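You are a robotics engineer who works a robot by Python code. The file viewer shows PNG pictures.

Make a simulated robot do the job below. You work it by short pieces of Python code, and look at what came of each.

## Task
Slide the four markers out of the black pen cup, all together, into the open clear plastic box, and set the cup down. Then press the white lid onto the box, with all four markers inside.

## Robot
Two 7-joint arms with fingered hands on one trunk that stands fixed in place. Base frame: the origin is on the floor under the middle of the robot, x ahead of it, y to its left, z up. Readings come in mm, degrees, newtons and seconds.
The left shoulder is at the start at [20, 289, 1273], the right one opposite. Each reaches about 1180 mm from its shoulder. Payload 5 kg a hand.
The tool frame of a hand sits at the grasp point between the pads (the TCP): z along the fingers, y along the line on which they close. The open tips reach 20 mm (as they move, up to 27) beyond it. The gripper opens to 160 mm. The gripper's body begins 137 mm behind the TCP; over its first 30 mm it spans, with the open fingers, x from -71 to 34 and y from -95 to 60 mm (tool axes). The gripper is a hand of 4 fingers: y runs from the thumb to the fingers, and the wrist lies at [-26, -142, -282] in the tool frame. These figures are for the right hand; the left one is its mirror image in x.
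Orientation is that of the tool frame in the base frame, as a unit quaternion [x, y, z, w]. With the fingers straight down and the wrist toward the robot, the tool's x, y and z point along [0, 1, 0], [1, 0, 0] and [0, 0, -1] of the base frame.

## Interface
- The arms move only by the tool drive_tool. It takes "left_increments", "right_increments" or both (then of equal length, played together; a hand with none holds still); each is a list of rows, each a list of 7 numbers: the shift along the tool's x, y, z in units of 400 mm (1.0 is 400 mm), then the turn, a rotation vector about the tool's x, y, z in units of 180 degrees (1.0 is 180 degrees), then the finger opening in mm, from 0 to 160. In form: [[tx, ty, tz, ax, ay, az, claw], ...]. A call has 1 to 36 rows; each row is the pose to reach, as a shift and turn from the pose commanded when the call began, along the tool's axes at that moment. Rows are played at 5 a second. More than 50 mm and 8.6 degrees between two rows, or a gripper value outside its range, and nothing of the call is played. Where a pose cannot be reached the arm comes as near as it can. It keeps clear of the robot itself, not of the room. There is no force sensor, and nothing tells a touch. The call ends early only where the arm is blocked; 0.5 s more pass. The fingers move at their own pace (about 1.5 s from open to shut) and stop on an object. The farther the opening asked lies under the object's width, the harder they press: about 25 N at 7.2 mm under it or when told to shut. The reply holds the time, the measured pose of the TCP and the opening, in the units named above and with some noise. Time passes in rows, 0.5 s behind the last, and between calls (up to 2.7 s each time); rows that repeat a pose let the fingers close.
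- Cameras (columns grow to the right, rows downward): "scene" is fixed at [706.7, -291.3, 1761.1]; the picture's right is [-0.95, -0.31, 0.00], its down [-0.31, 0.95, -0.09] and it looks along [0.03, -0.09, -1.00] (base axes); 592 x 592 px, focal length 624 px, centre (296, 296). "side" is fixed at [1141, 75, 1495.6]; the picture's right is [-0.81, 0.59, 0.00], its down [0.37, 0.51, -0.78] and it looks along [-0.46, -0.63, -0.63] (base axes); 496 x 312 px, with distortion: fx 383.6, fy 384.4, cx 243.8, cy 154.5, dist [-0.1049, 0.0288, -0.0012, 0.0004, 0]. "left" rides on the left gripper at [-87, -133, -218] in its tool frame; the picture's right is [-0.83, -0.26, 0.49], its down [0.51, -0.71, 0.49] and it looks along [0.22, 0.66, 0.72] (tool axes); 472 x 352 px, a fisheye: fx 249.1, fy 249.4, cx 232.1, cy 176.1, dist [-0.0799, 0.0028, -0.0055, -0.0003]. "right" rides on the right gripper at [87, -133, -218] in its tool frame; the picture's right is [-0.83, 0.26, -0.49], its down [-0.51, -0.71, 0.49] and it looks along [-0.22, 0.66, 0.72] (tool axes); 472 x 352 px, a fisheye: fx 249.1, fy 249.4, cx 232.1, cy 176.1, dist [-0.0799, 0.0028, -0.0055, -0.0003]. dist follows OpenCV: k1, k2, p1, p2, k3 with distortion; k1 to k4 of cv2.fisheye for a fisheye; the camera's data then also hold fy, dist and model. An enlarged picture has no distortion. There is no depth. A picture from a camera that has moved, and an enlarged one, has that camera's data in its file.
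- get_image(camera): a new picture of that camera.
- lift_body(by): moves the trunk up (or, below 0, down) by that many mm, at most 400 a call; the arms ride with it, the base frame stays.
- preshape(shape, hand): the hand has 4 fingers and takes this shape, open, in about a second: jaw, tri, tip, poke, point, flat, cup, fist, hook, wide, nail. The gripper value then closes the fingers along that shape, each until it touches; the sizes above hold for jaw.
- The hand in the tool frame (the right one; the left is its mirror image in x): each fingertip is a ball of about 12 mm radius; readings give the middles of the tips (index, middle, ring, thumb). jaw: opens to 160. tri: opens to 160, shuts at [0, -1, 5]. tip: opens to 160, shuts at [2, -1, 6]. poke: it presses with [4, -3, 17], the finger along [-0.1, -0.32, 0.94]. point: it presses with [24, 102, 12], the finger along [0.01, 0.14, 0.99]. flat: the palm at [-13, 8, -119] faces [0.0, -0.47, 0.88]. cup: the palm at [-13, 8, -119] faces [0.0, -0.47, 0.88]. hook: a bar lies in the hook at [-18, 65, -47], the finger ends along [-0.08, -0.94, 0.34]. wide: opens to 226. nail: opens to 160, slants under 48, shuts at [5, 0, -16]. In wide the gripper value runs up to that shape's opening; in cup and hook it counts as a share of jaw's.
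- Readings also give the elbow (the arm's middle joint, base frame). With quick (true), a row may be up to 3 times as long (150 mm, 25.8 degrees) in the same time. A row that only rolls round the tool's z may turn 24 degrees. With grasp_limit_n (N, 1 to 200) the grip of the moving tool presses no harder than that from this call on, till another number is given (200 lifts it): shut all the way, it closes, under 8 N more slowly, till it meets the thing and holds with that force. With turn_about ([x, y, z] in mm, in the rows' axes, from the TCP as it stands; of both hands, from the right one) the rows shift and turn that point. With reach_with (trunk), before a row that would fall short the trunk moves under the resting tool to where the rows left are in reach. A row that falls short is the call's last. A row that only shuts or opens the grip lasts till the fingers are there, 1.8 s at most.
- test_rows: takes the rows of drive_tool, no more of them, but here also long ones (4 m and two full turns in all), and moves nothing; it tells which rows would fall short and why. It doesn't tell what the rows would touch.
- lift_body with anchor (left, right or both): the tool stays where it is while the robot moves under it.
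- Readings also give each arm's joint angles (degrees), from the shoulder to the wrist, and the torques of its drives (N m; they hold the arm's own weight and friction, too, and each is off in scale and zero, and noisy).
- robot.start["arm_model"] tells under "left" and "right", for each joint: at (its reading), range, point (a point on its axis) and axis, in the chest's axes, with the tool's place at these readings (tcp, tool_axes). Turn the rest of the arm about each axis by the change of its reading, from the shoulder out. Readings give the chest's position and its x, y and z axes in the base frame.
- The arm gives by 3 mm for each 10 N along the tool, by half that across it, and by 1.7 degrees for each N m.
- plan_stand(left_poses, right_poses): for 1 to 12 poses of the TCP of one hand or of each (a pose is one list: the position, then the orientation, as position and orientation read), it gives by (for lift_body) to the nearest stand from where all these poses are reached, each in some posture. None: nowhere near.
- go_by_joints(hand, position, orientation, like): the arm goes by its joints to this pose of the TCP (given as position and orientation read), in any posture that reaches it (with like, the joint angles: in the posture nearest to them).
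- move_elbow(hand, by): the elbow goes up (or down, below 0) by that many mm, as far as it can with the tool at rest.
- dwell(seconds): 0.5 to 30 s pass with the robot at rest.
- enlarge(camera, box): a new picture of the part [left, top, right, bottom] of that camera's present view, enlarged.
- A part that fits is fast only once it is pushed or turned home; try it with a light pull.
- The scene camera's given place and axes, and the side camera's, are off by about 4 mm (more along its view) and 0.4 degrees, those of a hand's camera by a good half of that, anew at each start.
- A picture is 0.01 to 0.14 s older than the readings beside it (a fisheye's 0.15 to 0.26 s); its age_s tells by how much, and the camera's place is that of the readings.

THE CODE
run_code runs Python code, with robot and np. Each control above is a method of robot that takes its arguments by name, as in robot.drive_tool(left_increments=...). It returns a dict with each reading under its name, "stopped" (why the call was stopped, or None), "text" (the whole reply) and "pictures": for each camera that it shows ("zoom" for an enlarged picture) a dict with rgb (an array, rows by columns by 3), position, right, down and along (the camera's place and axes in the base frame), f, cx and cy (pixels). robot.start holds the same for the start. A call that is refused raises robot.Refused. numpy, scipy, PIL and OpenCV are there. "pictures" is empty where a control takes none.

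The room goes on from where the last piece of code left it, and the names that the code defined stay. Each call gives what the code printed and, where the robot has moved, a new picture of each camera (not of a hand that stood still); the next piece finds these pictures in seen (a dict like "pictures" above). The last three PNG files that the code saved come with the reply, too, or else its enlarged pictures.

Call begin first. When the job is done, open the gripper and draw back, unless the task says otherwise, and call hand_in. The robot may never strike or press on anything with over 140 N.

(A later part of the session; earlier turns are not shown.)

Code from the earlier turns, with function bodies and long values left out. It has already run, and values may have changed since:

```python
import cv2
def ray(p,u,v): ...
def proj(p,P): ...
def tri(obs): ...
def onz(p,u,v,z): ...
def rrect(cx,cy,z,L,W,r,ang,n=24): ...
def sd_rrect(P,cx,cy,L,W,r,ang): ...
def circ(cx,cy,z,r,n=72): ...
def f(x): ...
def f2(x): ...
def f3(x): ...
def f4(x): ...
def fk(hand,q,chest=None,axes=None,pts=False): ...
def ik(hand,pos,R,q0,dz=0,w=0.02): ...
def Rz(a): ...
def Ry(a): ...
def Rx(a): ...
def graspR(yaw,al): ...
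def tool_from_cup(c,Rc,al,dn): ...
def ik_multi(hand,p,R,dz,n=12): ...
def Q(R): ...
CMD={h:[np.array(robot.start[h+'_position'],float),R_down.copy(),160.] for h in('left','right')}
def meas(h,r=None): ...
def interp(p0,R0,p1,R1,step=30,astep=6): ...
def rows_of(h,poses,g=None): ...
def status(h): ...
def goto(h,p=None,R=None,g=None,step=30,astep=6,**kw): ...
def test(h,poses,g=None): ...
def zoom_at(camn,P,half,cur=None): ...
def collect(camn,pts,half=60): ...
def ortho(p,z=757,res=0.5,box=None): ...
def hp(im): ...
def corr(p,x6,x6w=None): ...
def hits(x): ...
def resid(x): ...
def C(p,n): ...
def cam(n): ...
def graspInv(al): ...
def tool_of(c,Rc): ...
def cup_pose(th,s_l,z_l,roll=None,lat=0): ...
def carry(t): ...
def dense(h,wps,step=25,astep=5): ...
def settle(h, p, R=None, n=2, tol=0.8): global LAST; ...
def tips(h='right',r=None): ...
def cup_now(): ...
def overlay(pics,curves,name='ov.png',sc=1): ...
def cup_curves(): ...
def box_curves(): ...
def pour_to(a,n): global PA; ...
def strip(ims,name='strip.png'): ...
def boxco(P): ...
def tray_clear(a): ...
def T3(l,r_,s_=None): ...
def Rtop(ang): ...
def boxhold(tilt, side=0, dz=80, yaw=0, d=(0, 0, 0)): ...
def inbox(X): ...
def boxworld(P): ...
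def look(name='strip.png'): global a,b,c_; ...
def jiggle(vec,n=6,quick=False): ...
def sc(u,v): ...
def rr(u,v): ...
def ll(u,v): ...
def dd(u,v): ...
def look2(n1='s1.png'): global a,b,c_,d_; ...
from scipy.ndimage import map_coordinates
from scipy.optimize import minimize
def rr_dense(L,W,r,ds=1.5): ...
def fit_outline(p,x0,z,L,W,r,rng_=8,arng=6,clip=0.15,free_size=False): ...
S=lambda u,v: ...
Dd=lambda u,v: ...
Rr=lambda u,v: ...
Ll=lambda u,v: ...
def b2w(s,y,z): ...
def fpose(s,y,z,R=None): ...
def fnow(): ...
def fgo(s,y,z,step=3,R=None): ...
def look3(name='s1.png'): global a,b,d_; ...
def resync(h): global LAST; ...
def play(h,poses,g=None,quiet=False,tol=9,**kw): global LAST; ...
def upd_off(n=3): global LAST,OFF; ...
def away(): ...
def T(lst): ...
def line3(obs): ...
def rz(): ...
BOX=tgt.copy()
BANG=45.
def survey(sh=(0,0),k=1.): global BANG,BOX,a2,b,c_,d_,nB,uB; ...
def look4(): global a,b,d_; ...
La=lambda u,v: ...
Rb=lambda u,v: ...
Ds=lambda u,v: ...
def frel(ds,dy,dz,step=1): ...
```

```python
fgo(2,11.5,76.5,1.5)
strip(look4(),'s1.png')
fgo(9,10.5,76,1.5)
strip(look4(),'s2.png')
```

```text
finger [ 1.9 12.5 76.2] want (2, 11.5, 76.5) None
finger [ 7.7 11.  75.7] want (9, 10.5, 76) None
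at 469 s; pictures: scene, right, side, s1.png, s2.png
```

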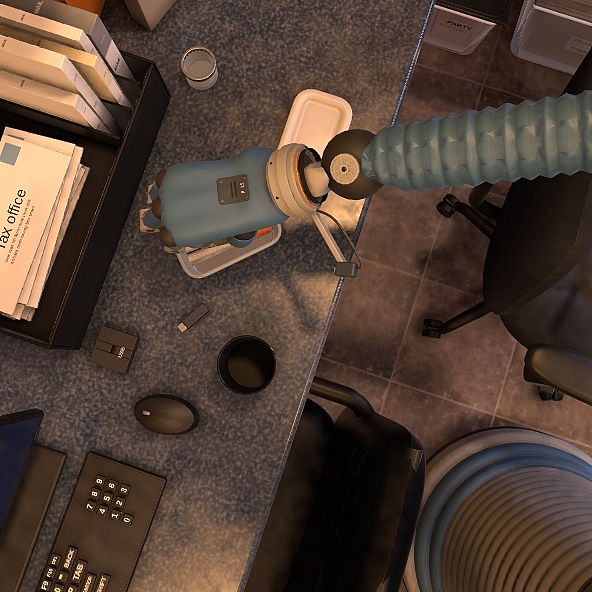

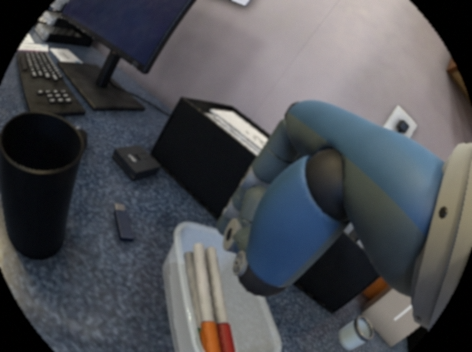

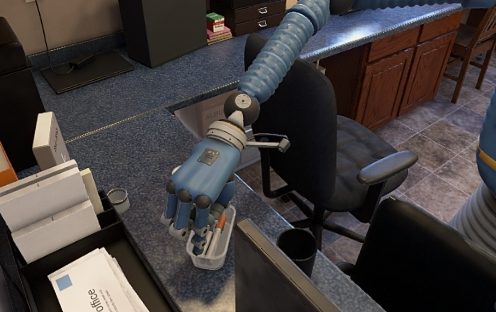

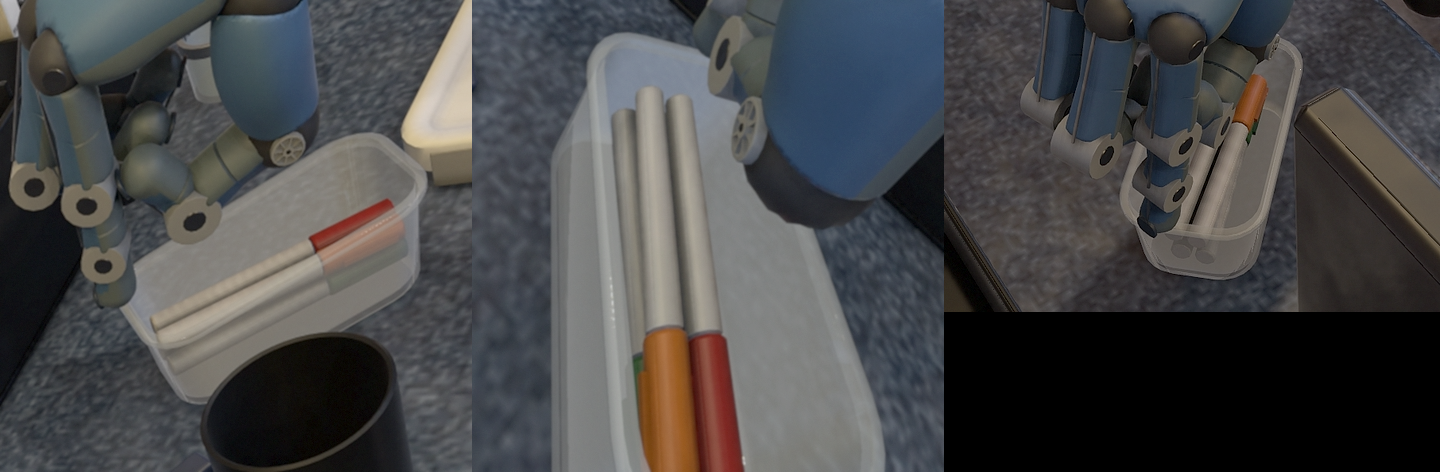

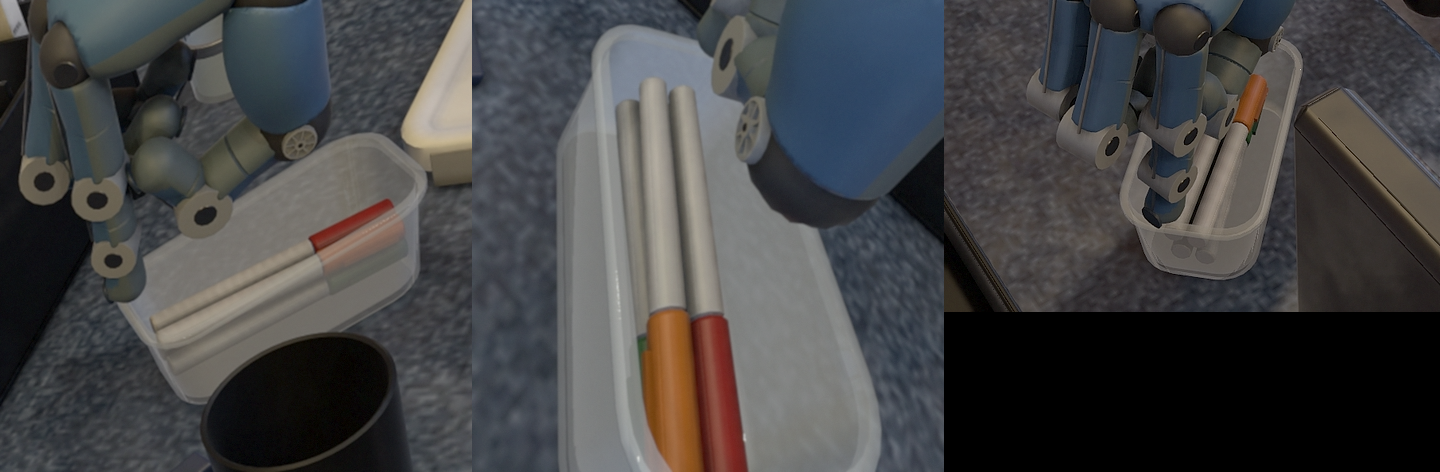

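```python
fgo(9,10,135,10)
goto('right',[760,-520,1000],Rtop(90),step=30)
LAST=robot.preshape(shape='jaw',hand='right');CMD['right'][2]=160.
goto('right',[700,-700,1020],Rtop(95),step=30)
LAST=robot.dwell(seconds=1)
survey()
PL=[779.7,-622.7,772]
Ls=zoom_at('scene',PL,62);Ld=zoom_at('side',PL,36);Lr=zoom_at('right',PL,55);Ll_=zoom_at('left',PL,20)
strip([Ld,Ll_,Lr],'s3.png')
```

```text
finger [  9.9  10.7 133.8] want (9, 10, 135) None
right p [ 760.4 -520.8 1001. ] err [ 0.4 -0.8  1. ] rot err [0.24, -0.24, -0.16] gap 0.1 q [140.4, 27.7, -6.4, 93.3, 2.9, -8.0, -31.2] elbow [295.8, -502.1, 1561.3] t 472.8 stop None
right p [ 701.5 -699.6 1019.4] err [ 1.5  0.4 -0.6] rot err [0.24, 0.09, 0.11] gap 153.8 q [147.3, 47.2, -9.6, 81.6, -7.9, -24.3, -44.4] elbow [211.2, -622.2, 1509.2] t 475.8 stop None
box [ 855.7 -432.8   44.3] 0.4 from start [-29.2 -16. ]
at 481 s; pictures: scene, right, side, s1.png, s2.png, s3.png
```

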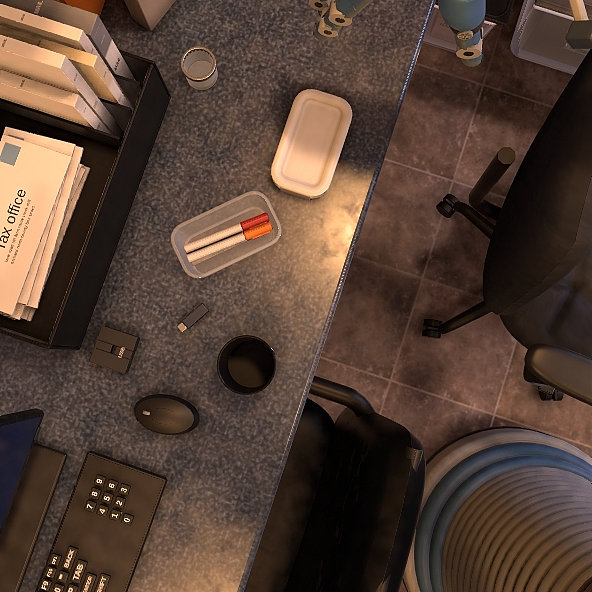

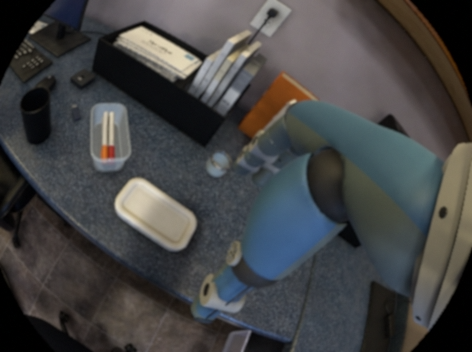

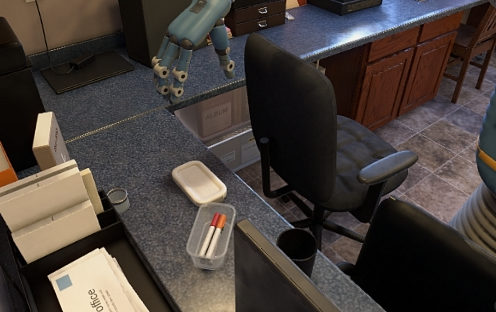

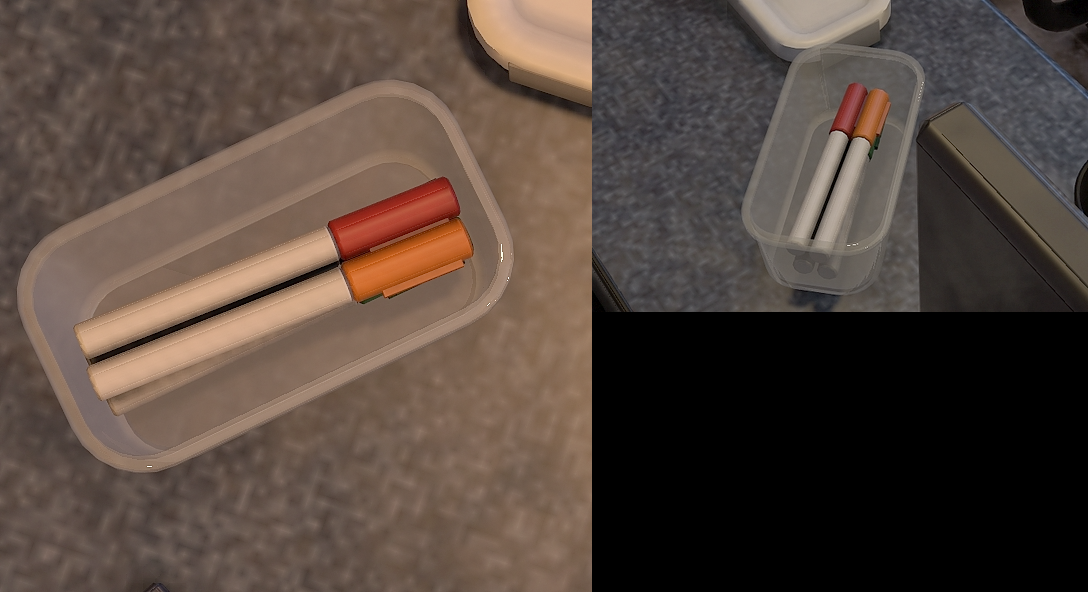

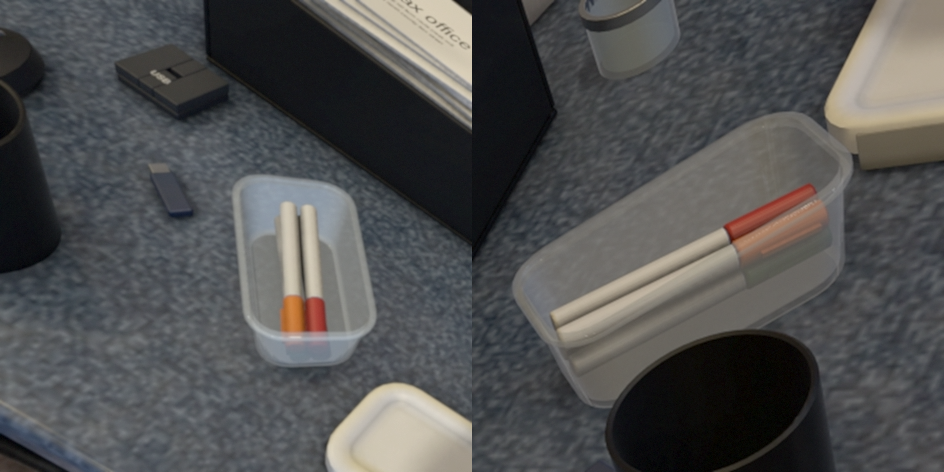

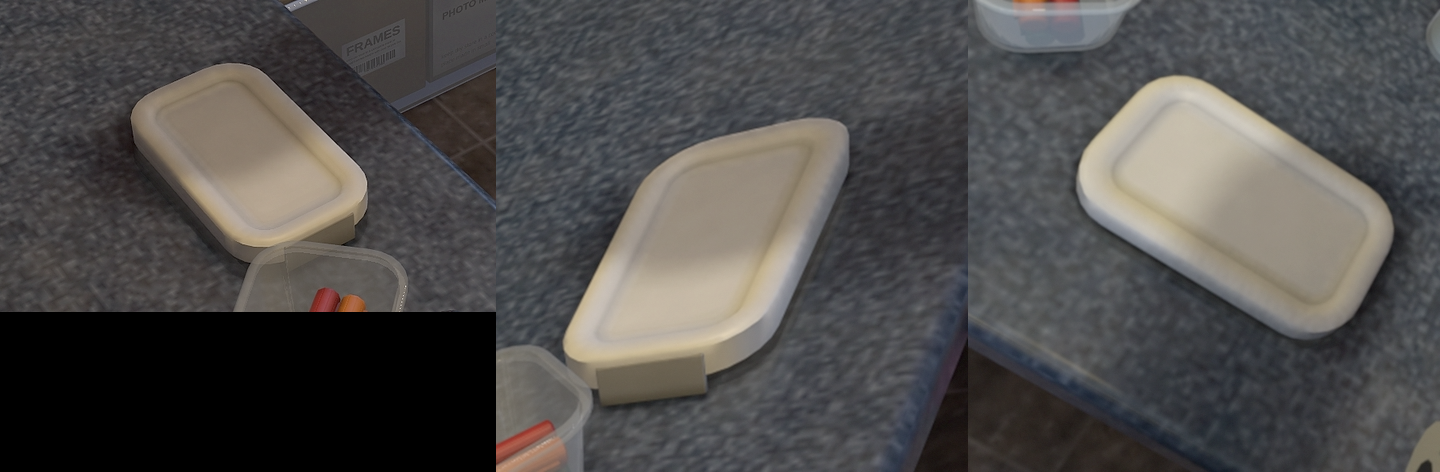

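```python
status('right')
print(CMD['right'], BOX, BANG)
from PIL import Image
p=robot.get_image(camera='scene')['pictures']['scene']
Image.fromarray(p['rgb']).resize((1184,1184)).save('sc.png')
```

```text
right p [ 701.1 -699.6 1019.4] err [ 1.1  0.4 -0.6] rot err [0.15, 0.17, 0.11] gap 153.8 q [147.3, 47.1, -9.7, 81.6, -7.9, -24.4, -44.4] elbow [213.2, -623.1, 1511.7] t 476.9 stop None
[array([ 700., -700., 1020.]), array([[-0.1,  1. , -0. ],
       [ 1. ,  0.1, -0. ],
       [ 0. ,  0. , -1. ]]), 160.0] [ 855.7 -432.8] 44.29143323865375
at 483 s; pictures: sc.png
```

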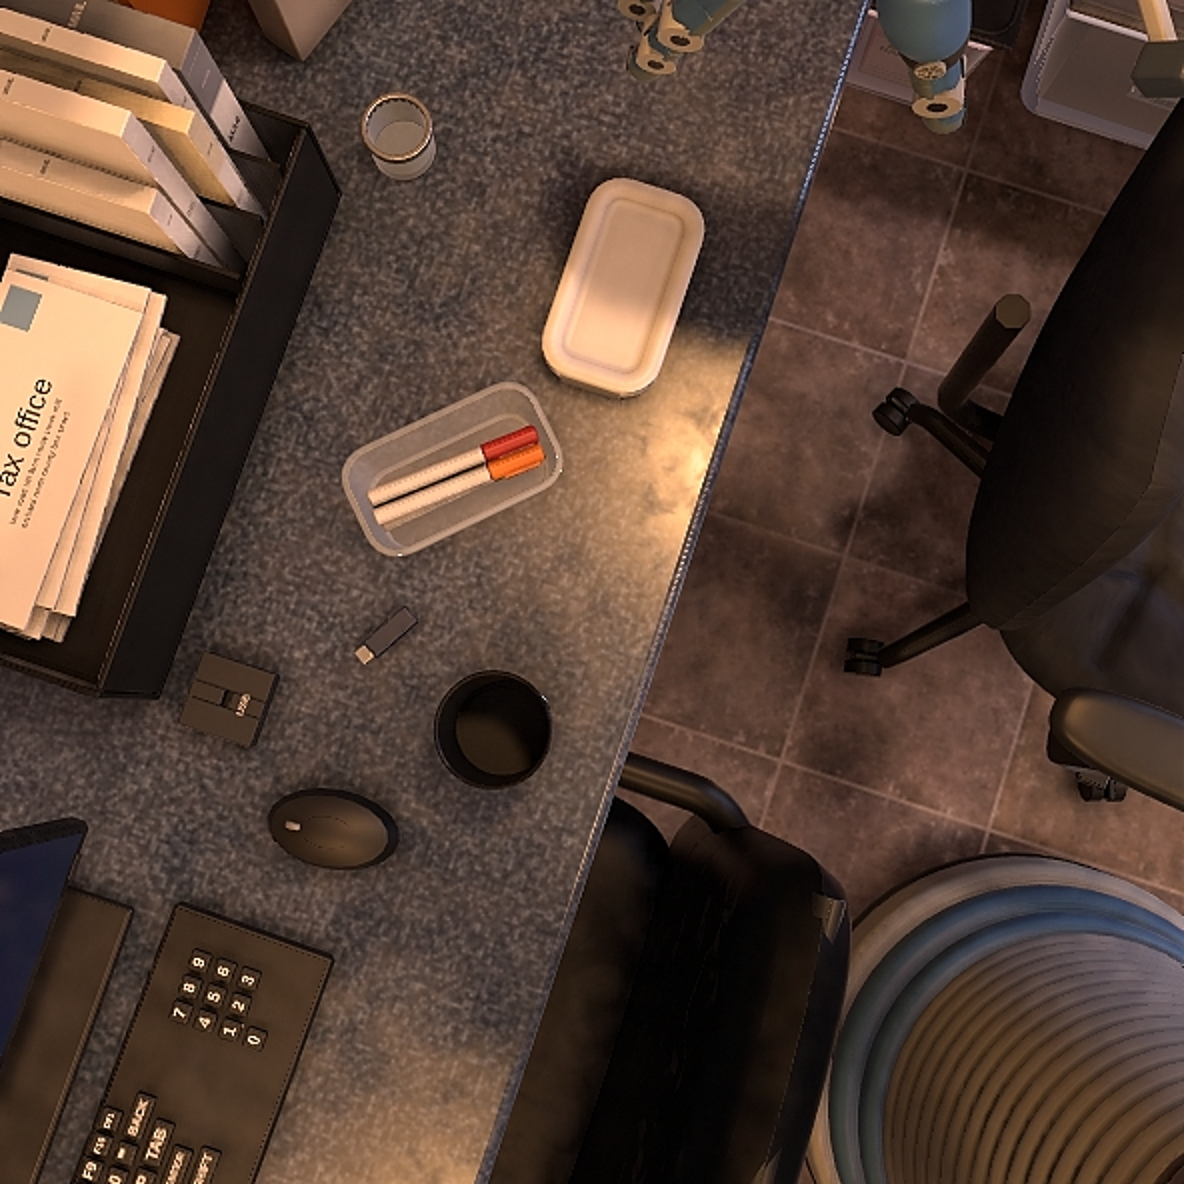

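```python
PL=np.array([779.7,-622.7,778])
Ls=zoom_at('scene',PL,68);Ld=zoom_at('side',PL,38);Lr=zoom_at('right',PL,60)
for z in (772,776,780):
    x,s_=fit_outline(C(Ls,'scene'),[779.7,-622.7,90.6],z,171,98,29,4,2,clip=0.5,free_size=True);print(z,np.round(x,1),round(s_,2))
x,s_=fit_outline(C(Ls,'scene'),[779.7,-622.7,90.6],776,171,98,29,4,2,clip=0.5,free_size=True)
LID=x.copy()
overlay([(Ls,'scene'),(Ld,'side')],[(rrect(x[0],x[1],776,x[3],x[4],x[5],x[2]),(0,255,0))],'o1.png')
overlay([(Lr,'right')],[(rrect(x[0],x[1],776,x[3],x[4],x[5],x[2]),(0,255,0))],'o2.png',2)
strip([Ls,Ld],'s1.png')
```

```text
772 [ 780.  -626.8   90.   174.    99.1   32.3] 0.48
776 [ 780.2 -625.3   90.3  173.1   99.2   32.5] 0.48
780 [ 779.7 -624.    90.3  172.6   98.5   32.3] 0.48
at 486 s; pictures: o1.png, o2.png, s1.png
```

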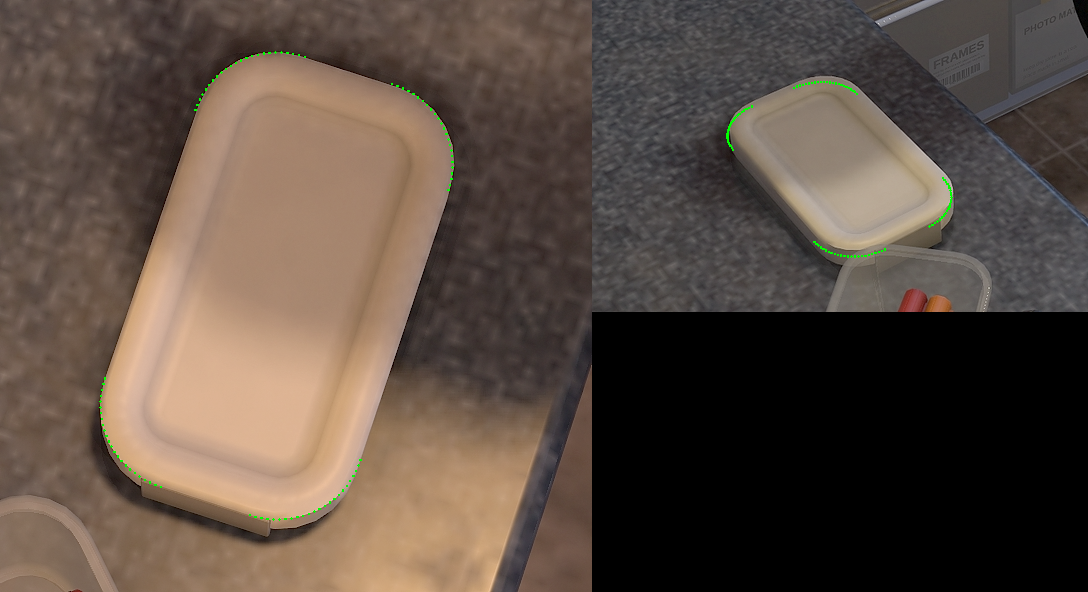

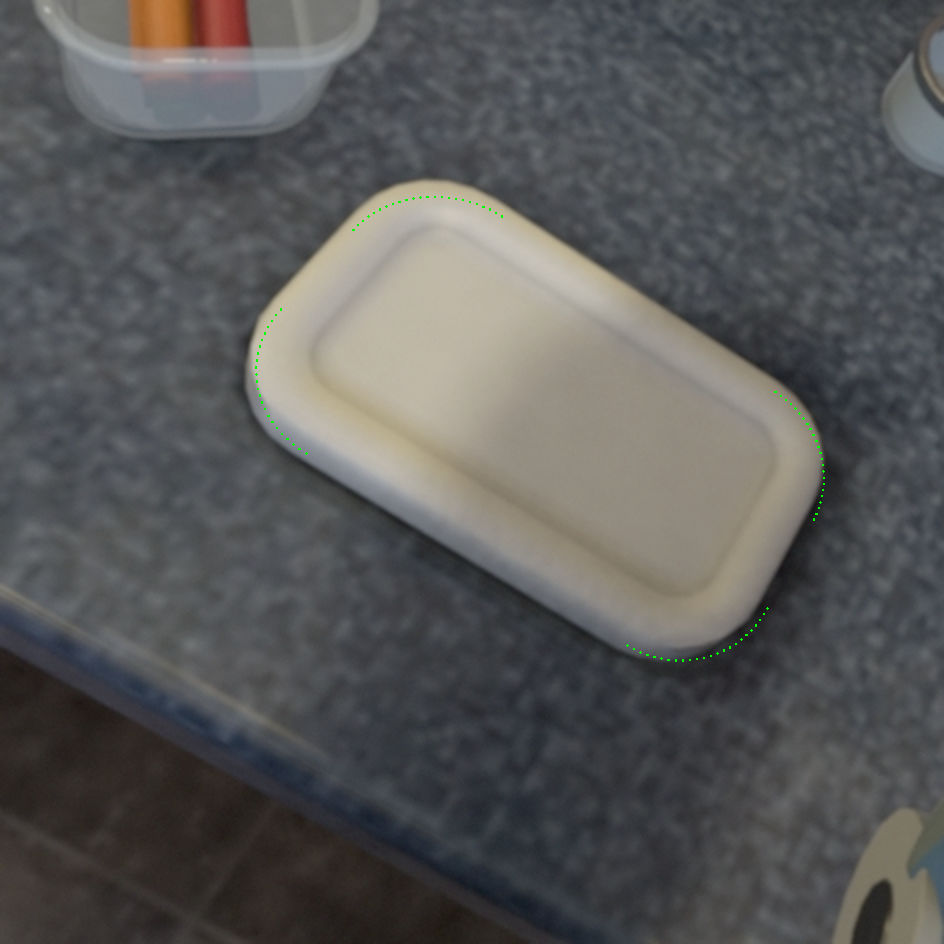

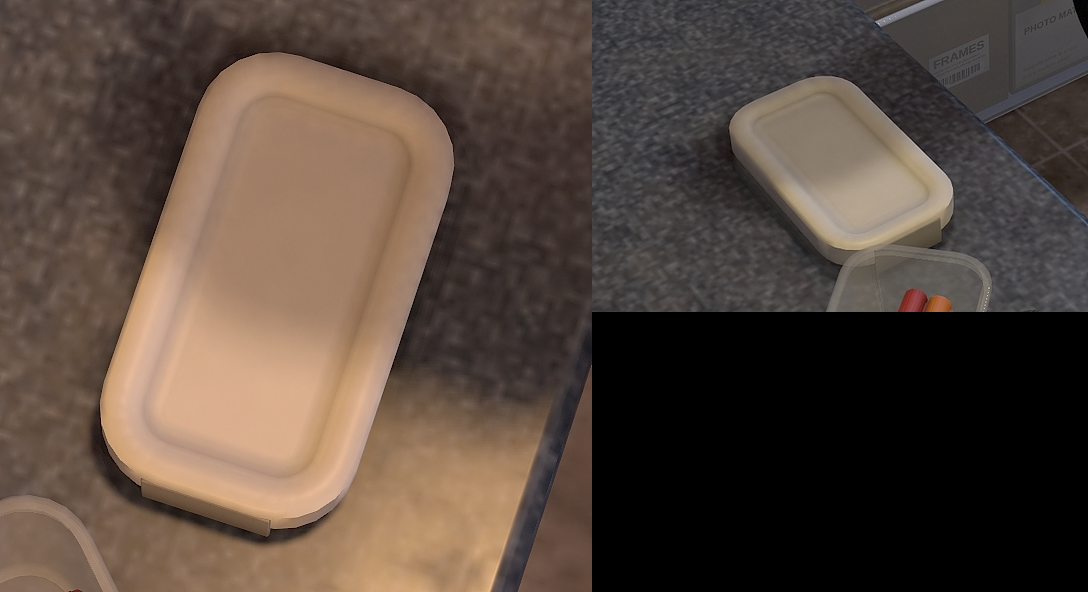

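```python
def logim(p,s=1.2): return cv2.GaussianBlur(np.log(p['rgb'].astype(np.float32).mean(2)+8),(0,0),s)
def samp(g,p,P):
    uv=proj(p,P)-0.5
    return map_coordinates(g,[uv[:,1],uv[:,0]],order=1,mode='nearest')
def groove_score(cams,x,L,W,r,Rm=None):
    Q_,N=rr_dense(L,W,r);R3=Rz(x[3]) if Rm is None else Rm;t=0
    for p,g in cams:
        v=[samp(g,p,np.c_[Q_+N*o,np.zeros(len(Q_))]@R3.T+x[:3]) for o in(-2.2,0,2.2)]
        t+=np.clip((v[0]+v[2])/2-v[1],-0.05,0.08).mean()
    return t/len(cams)
cams=[(C(p,n),logim(p)) for p,n in((Ls,'scene'),(Ld,'side'),(Lr,'right'))]
for i,cm in enumerate([cams[:1],cams[1:2],cams[2:],cams]):
    best=None
    for z in (774,778,782):
      for L0,W0 in((136,62),(140,66),(132,58)):
        x0=np.array([780,-622.5,z,90.4,L0,W0,14.])
        s=minimize(lambda x:-groove_score(cm,x[:4] if len(cm)>1 else np.r_[x[:2],778,x[3]],*x[4:]),x0,method='Nelder-Mead',options={'initial_simplex':np.vstack([x0,x0+np.eye(7)*1.5]),'xatol':.03,'fatol':1e-6,'maxfev':1500})
        if best is None or s.fun<best.fun:best=s
    print(i,np.round(best.x,1),round(-best.fun,4))
G=best.x
overlay([(Ls,'scene'),(Ld,'side')],[(rrect(G[0],G[1],G[2],G[4],G[5],G[6],G[3],8),(0,255,0))],'o1.png',1.5)
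overlay([(Lr,'right')],[(rrect(G[0],G[1],G[2],G[4],G[5],G[6],G[3],8),(0,255,0))],'o2.png',2)
```

```text
0 [ 779.7 -624.4  772.5   90.   138.6   65.6   13.4] 0.0726
1 [ 777.6 -623.7  774.6   90.1  143.8   65.    14.4] 0.0369
2 [ 782.2 -621.9  775.2   90.1  138.6   65.7   13.8] 0.0513
3 [ 779.7 -622.4  782.6   90.   137.7   64.9   13.6] 0.0543
at 486 s; pictures: o1.png, o2.png
```

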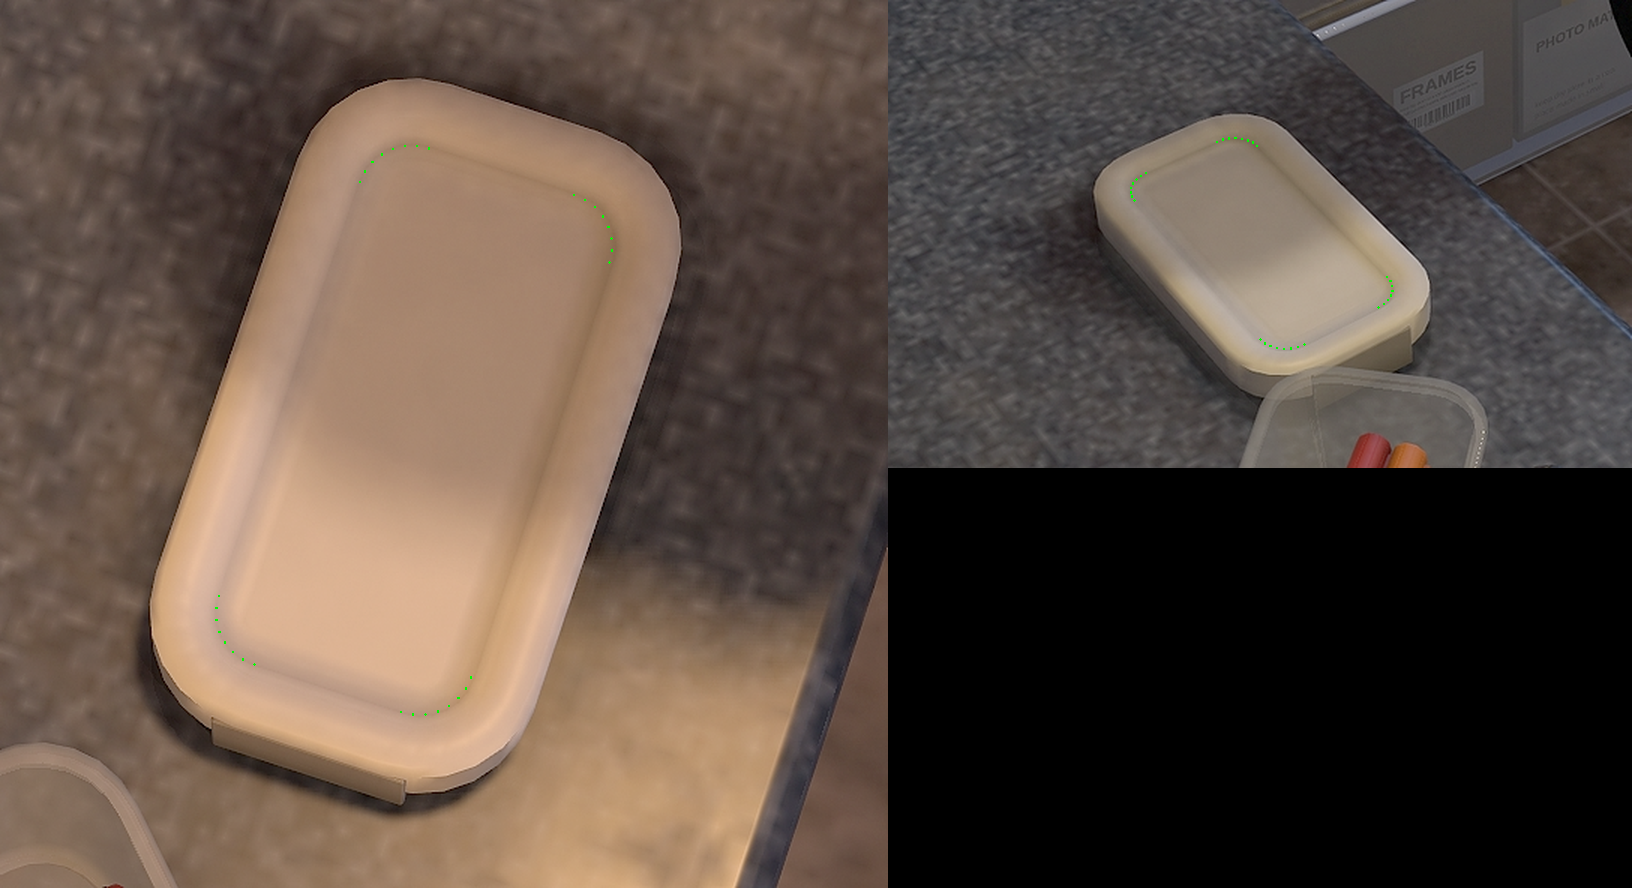

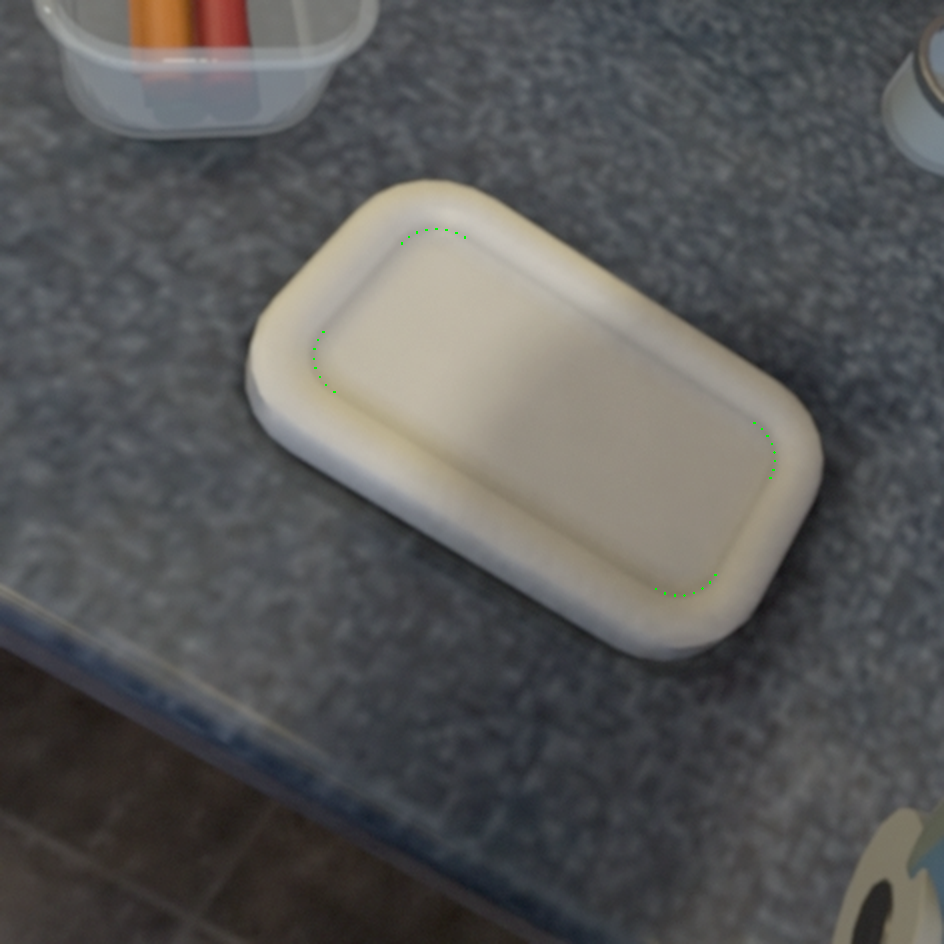

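```python
LC=np.array([779.7,-622.4]);LA=90.0
goto('right',[LC[0],LC[1]+10,870],Rtop(LA),g=160,step=25,astep=4)
for g in (130,115,100,90):
    goto('right',g=g,quiet=True); robot.dwell(seconds=0.5); goto('right',g=g,quiet=True)
    print(g); tips()
print(LAST['text'])
```

```text
right p [ 778.9 -612.2  871. ] err [-0.8  0.2  1. ] rot err [0.16, 0.32, -0.0] gap 153.8 q [123.1, 40.3, 3.1, 78.1, -2.5, -8.8, -37.9] elbow [328.4, -577.2, 1437.2] t 489.7 stop None
130
115
100
90
clock: 498.7
left_position: [668.6, 149.8, 1065.3]
left_orientation: [0.906, 0.422, 0.0, 0.002]
left_finger_gap: 160.0
left_shape: jaw
left_fingertips: [[-10.8, 91.0, 5.1], [18.9, 93.2, 5.5], [47.9, 92.7, 0.6], [0.2, -93.7, 3.2]]
left_joint angles: [123.2, 44.3, 57.2, 110.0, 93.9, 39.8, -155.0]
left_joint torques: [39.75, -7.43, 26.74, -5.32, -1.06, -2.88, 0.4]
left_elbow: [314.9, 580.3, 1451.6]
right_position: [779.4, -612.2, 870.9]
right_orientation: [0.707, 0.707, -0.001, -0.002]
right_finger_gap: 89.2
right_shape: jaw
right_fingertips: [[9.5, 56.6, 5.8], [-19.0, 56.5, 6.0], [-48.3, 58.1, 0.6], [-0.2, -58.1, 4.9]]
right_joint angles: [123.0, 40.5, 3.3, 78.1, -2.5, -8.8, -38.0]
right_joint torques: [44.72, -15.61, 14.44, -13.07, 0.64, 3.13, 0.49]
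right_elbow: [324.5, -578.9, 1437.7]
right joints allow a turn about the tool's z of: [130.0, -60.0]
trunk travel left (down, up): [-280.0, 410.0]
chest position: [10.9, -2.0, 1277.9]
chest axes: [[1.0, 0.0, -0.008], [0.0, 1.0, 0.0018], [0.008, -0.0018, 1.0]]
at 499 s; pictures: scene, right, side
```

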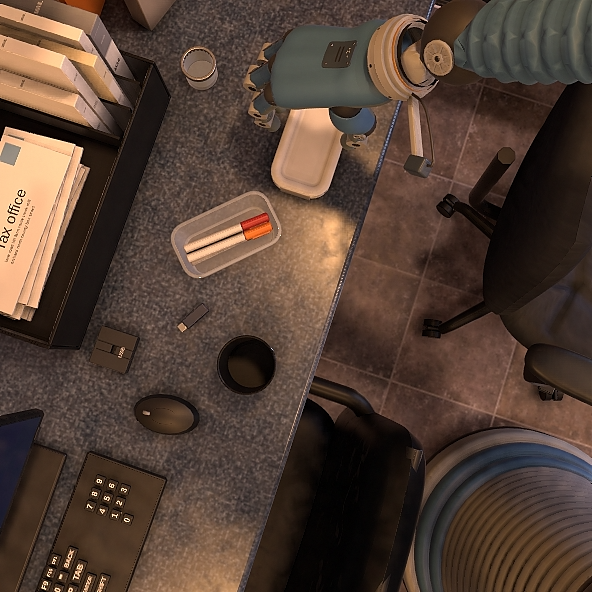

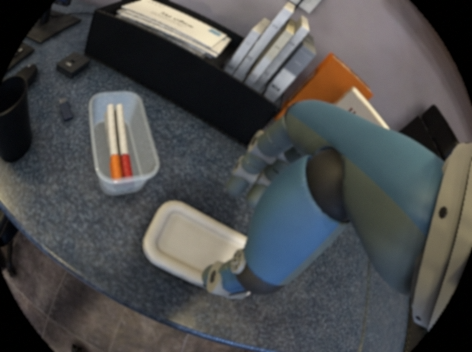

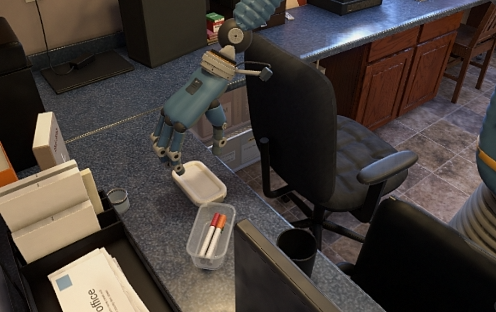

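```python
goto('right',g=132,quiet=True)
PG=np.array([LC[0]+0.8,LC[1]+8,779.5])
goto('right',PG+[0,0,25],Rtop(LA),step=15)
goto('right',PG+[0,0,3],Rtop(LA),step=6)
goto('right',PG,Rtop(LA),step=2)
print(tips())
a=zoom_at('side',[*LC,775],42);b_=zoom_at('left',[*LC,775],22);c=zoom_at('right',[*LC,775],90);d=zoom_at('scene',[*LC,775],75)
strip([a,b_],'s1.png');strip([c,d],'s2.png')
```

```text
right p [ 780.2 -615.3  805.2] err [-0.3 -0.9  0.7] rot err [0.16, 0.32, -0.0] gap 132.9 q [114.1, 42.7, 9.5, 74.0, -3.4, -6.5, -40.2] elbow [337.8, -586.3, 1382.9] t 501.0 stop None
right p [ 780.3 -615.5  783.3] err [-0.2 -1.1  0.8] rot err [0.24, 0.41, -0.0] gap 132.9 q [110.9, 43.3, 11.8, 72.8, -3.7, -5.6, -40.9] elbow [339.6, -591.5, 1363.3] t 502.2 stop None
right p [ 780.  -613.9  782. ] err [-0.5  0.5  2.5] rot err [0.16, -0.0, 0.16] gap 132.7 q [110.6, 43.5, 12.2, 72.7, -3.8, -5.3, -41.1] elbow [337.1, -590.2, 1364.1] t 502.9 stop None
[[ 858.4 -603.3  773.6]
 [ 858.1 -632.8  775.8]
 [ 857.7 -662.1  780.8]
 [ 700.7 -614.1  776.6]]
at 503 s; pictures: scene, right, side, s1.png, s2.png
```

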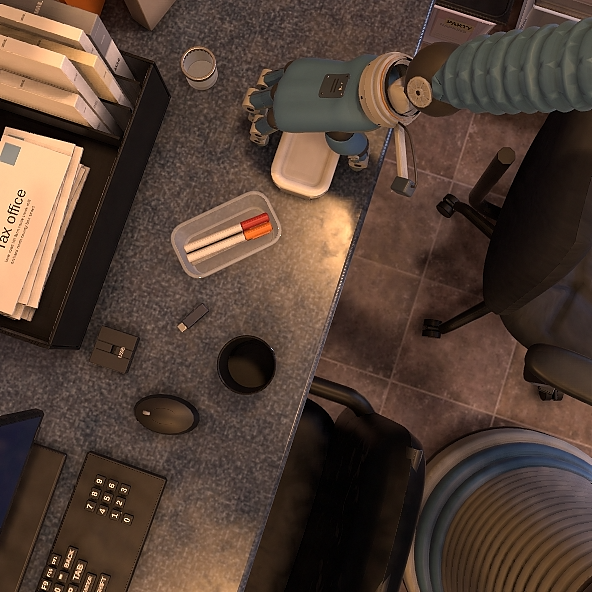

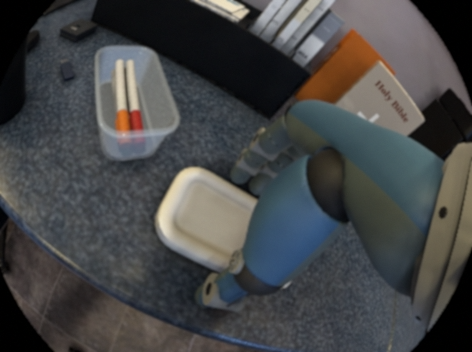

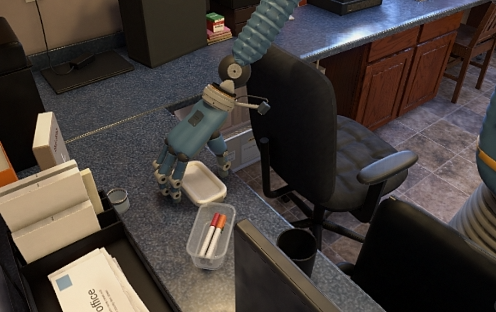

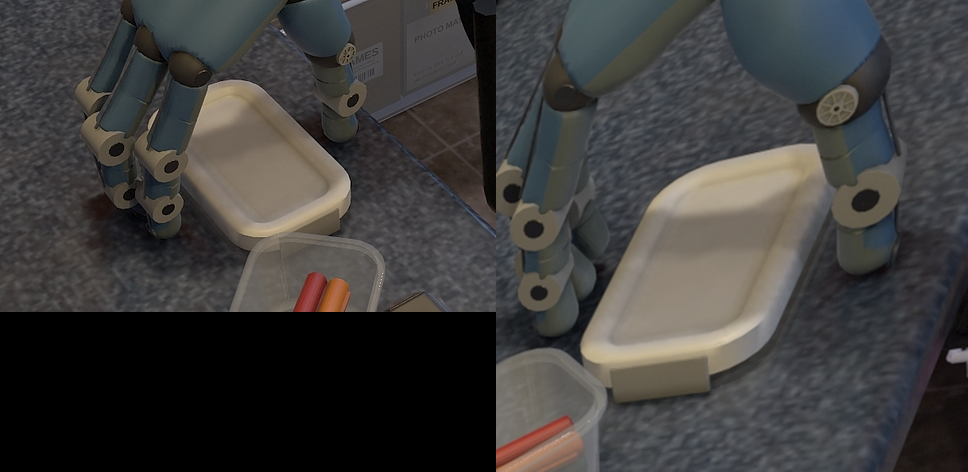

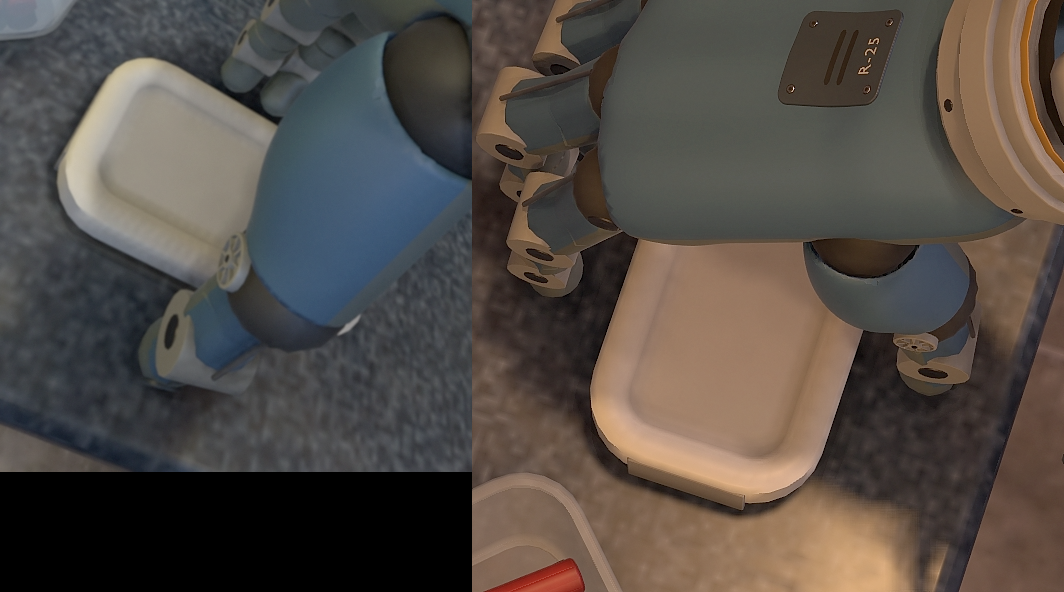

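```python
RL=Rtop(LA)@Ry(5)
print(np.round(RL@np.array([-48,58,0.6]),1))
PG=np.array([LC[0]+0.8,LC[1]+8,782.5])
goto('right',PG+[0,0,2],Rtop(LA),step=3,quiet=True)
goto('right',PG+[0,0,2],RL,g=112,astep=2)
goto('right',PG+[0,0,-1],RL,step=1.5)
print(np.round(tips(),1))
for g in (104,100,96,92,88,84,80):
    play('right',[(PG+[0,0,-1],RL)]*2,g,quiet=True,grasp_limit_n=18)
    print(g,LAST['right_finger_gap'],LAST['right_fingertips'],LAST['right_position'])
a=zoom_at('side',[*LC,775],42);b_=zoom_at('left',[*LC,775],22);c=zoom_at('right',[*LC,775],90);d=zoom_at('scene',[*LC,775],75)
strip([a,b_],'s1.png');strip([c,d],'s2.png')
```

```text
[ 58.  -47.8  -4.8]
right p [ 780.  -613.8  785. ] err [-0.5  0.6  0.5] rot err [0.27, 0.25, -0.15] gap 110.4 q [108.7, 47.3, 17.3, 69.9, -3.8, -10.6, -42.6] elbow [324.2, -612.8, 1344.2] t 504.8 stop None
right p [ 781.  -613.5  782.7] err [0.5 0.9 1.2] rot err [0.19, 0.16, 0.09] gap 112.7 q [108.3, 47.4, 17.8, 69.6, -3.8, -10.6, -42.9] elbow [320.3, -610.0, 1344.0] t 505.6 stop None
[[ 849.7 -603.3  776.5]
 [ 848.9 -632.   775.6]
 [ 850.4 -661.3  776.2]
 [ 710.9 -613.1  777.1]]
104 104.4 [[10.3, 64.3, 6.7], [-20.3, 63.7, 5.5], [-48.1, 65.2, 1.5], [-0.7, -65.9, 4.5]] [780.9, -613.2, 782.6]
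100 101.2 [[9.9, 62.5, 6.6], [-18.6, 62.1, 6.6], [-47.8, 63.3, 0.9], [0.0, -64.1, 4.8]] [781.1, -614.4, 783.0]
96 95.3 [[9.3, 59.1, 6.9], [-20.3, 60.3, 6.2], [-47.3, 60.2, 1.6], [0.0, -62.5, 4.8]] [781.1, -613.9, 782.7]
92 93.2 [[9.3, 59.1, 6.9], [-20.1, 58.9, 5.6], [-48.1, 59.1, 1.3], [-0.2, -61.3, 4.8]] [781.4, -613.9, 782.8]
88 91.4 [[11.5, 58.2, 6.9], [-20.1, 58.9, 5.6], [-48.1, 59.1, 1.3], [-0.5, -60.3, 4.5]] [781.2, -613.9, 782.7]
84 91.0 [[11.5, 58.0, 6.0], [-20.1, 57.6, 5.7], [-48.1, 57.6, 0.7], [-0.5, -60.3, 4.5]] [781.3, -614.0, 782.9]
80 91.0 [[11.5, 58.0, 6.0], [-20.1, 57.6, 5.7], [-48.1, 57.6, 0.7], [-0.5, -60.3, 4.5]] [781.3, -613.9, 782.8]
at 513 s; pictures: scene, right, side, s1.png, s2.png
```

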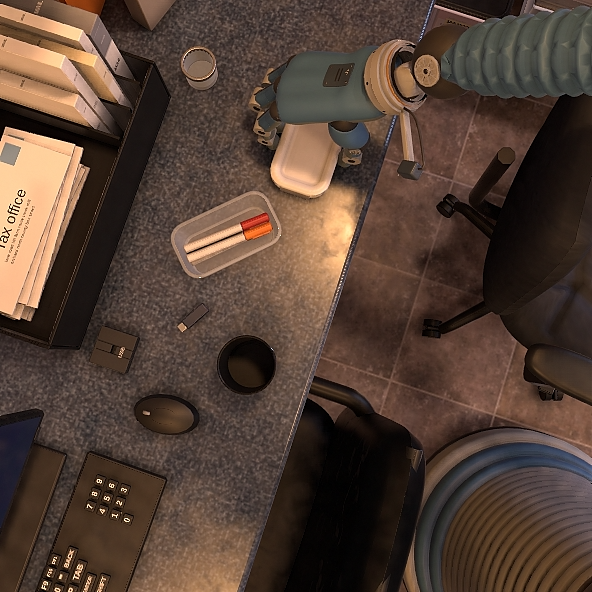

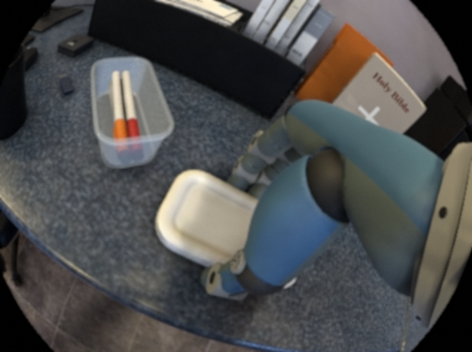

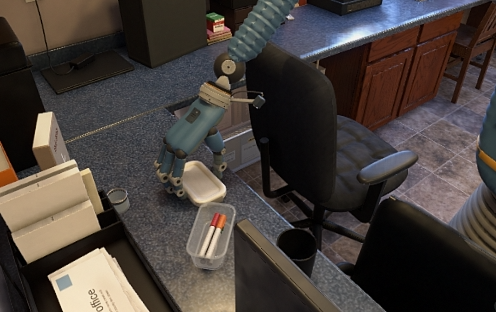

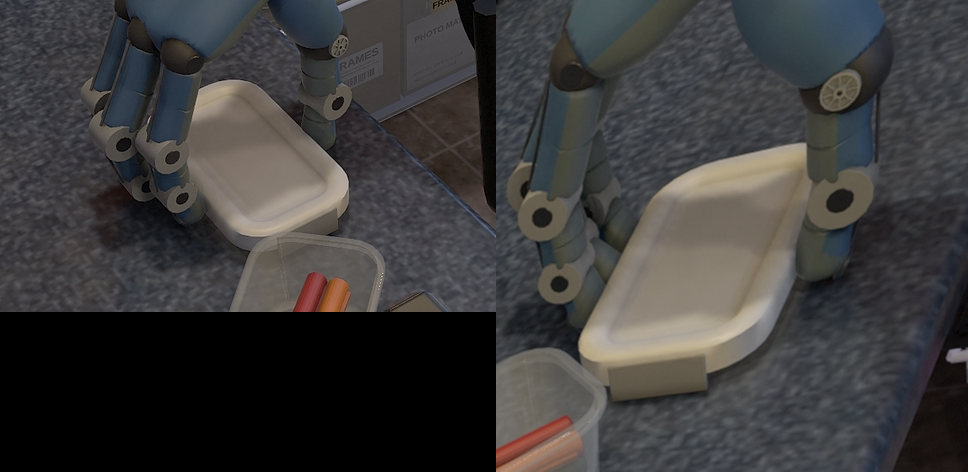

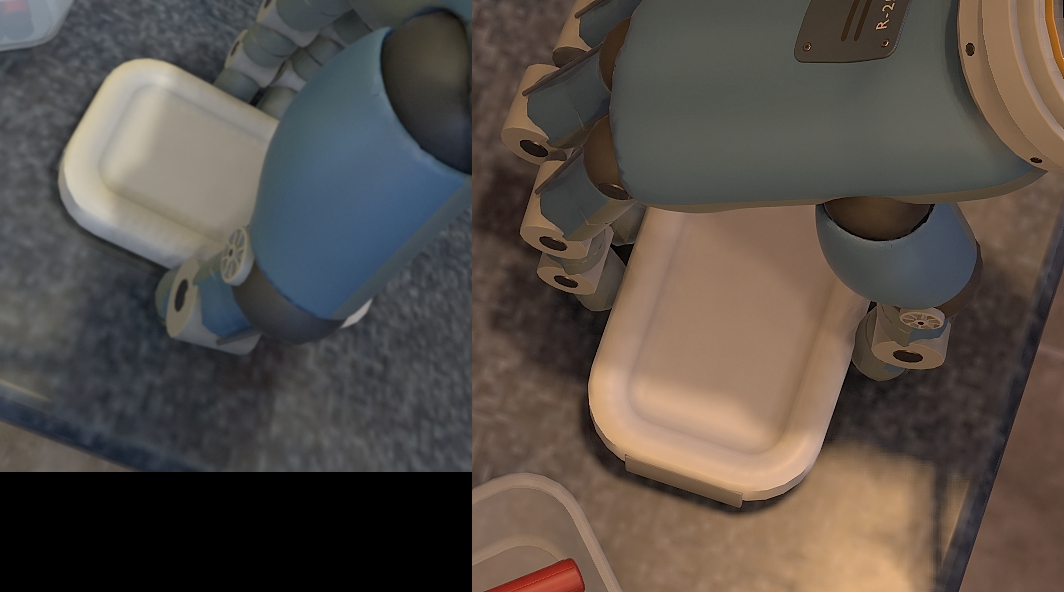

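```python
g0=zoom_at('right',[*LC,775],90)
goto('right',PG+[0,0,12],RL,step=3)
goto('right',PG+[0,0,90],RL,step=12)
print(LAST['right_finger_gap'],LAST['right_fingertips'])
P=[*LC,775+90]
a=zoom_at('side',P,45);b_=zoom_at('left',P,24);c=zoom_at('right',P,90);d=zoom_at('scene',P,82)
strip([a,b_],'s1.png');strip([g0,c,d],'s2.png')
```

```text
right p [ 780.4 -615.1  794.4] err [-0.1 -0.7 -0.1] rot err [0.27, 0.09, -0.16] gap 91.1 q [110.2, 47.2, 16.3, 70.5, -3.9, -10.9, -42.2] elbow [323.5, -611.6, 1356.3] t 514.4 stop None
right p [ 779.8 -615.6  870.7] err [-0.7 -1.2 -1.8] rot err [0.27, 0.09, -0.16] gap 91.0 q [121.5, 45.2, 8.1, 74.9, -4.4, -13.7, -38.2] elbow [309.9, -605.1, 1414.0] t 516.2 stop None
91.0 [[11.5, 58.0, 6.0], [-19.8, 57.9, 6.6], [-48.1, 57.6, 0.7], [-0.5, -60.3, 4.5]]
at 516 s; pictures: scene, right, side, s1.png, s2.png
```

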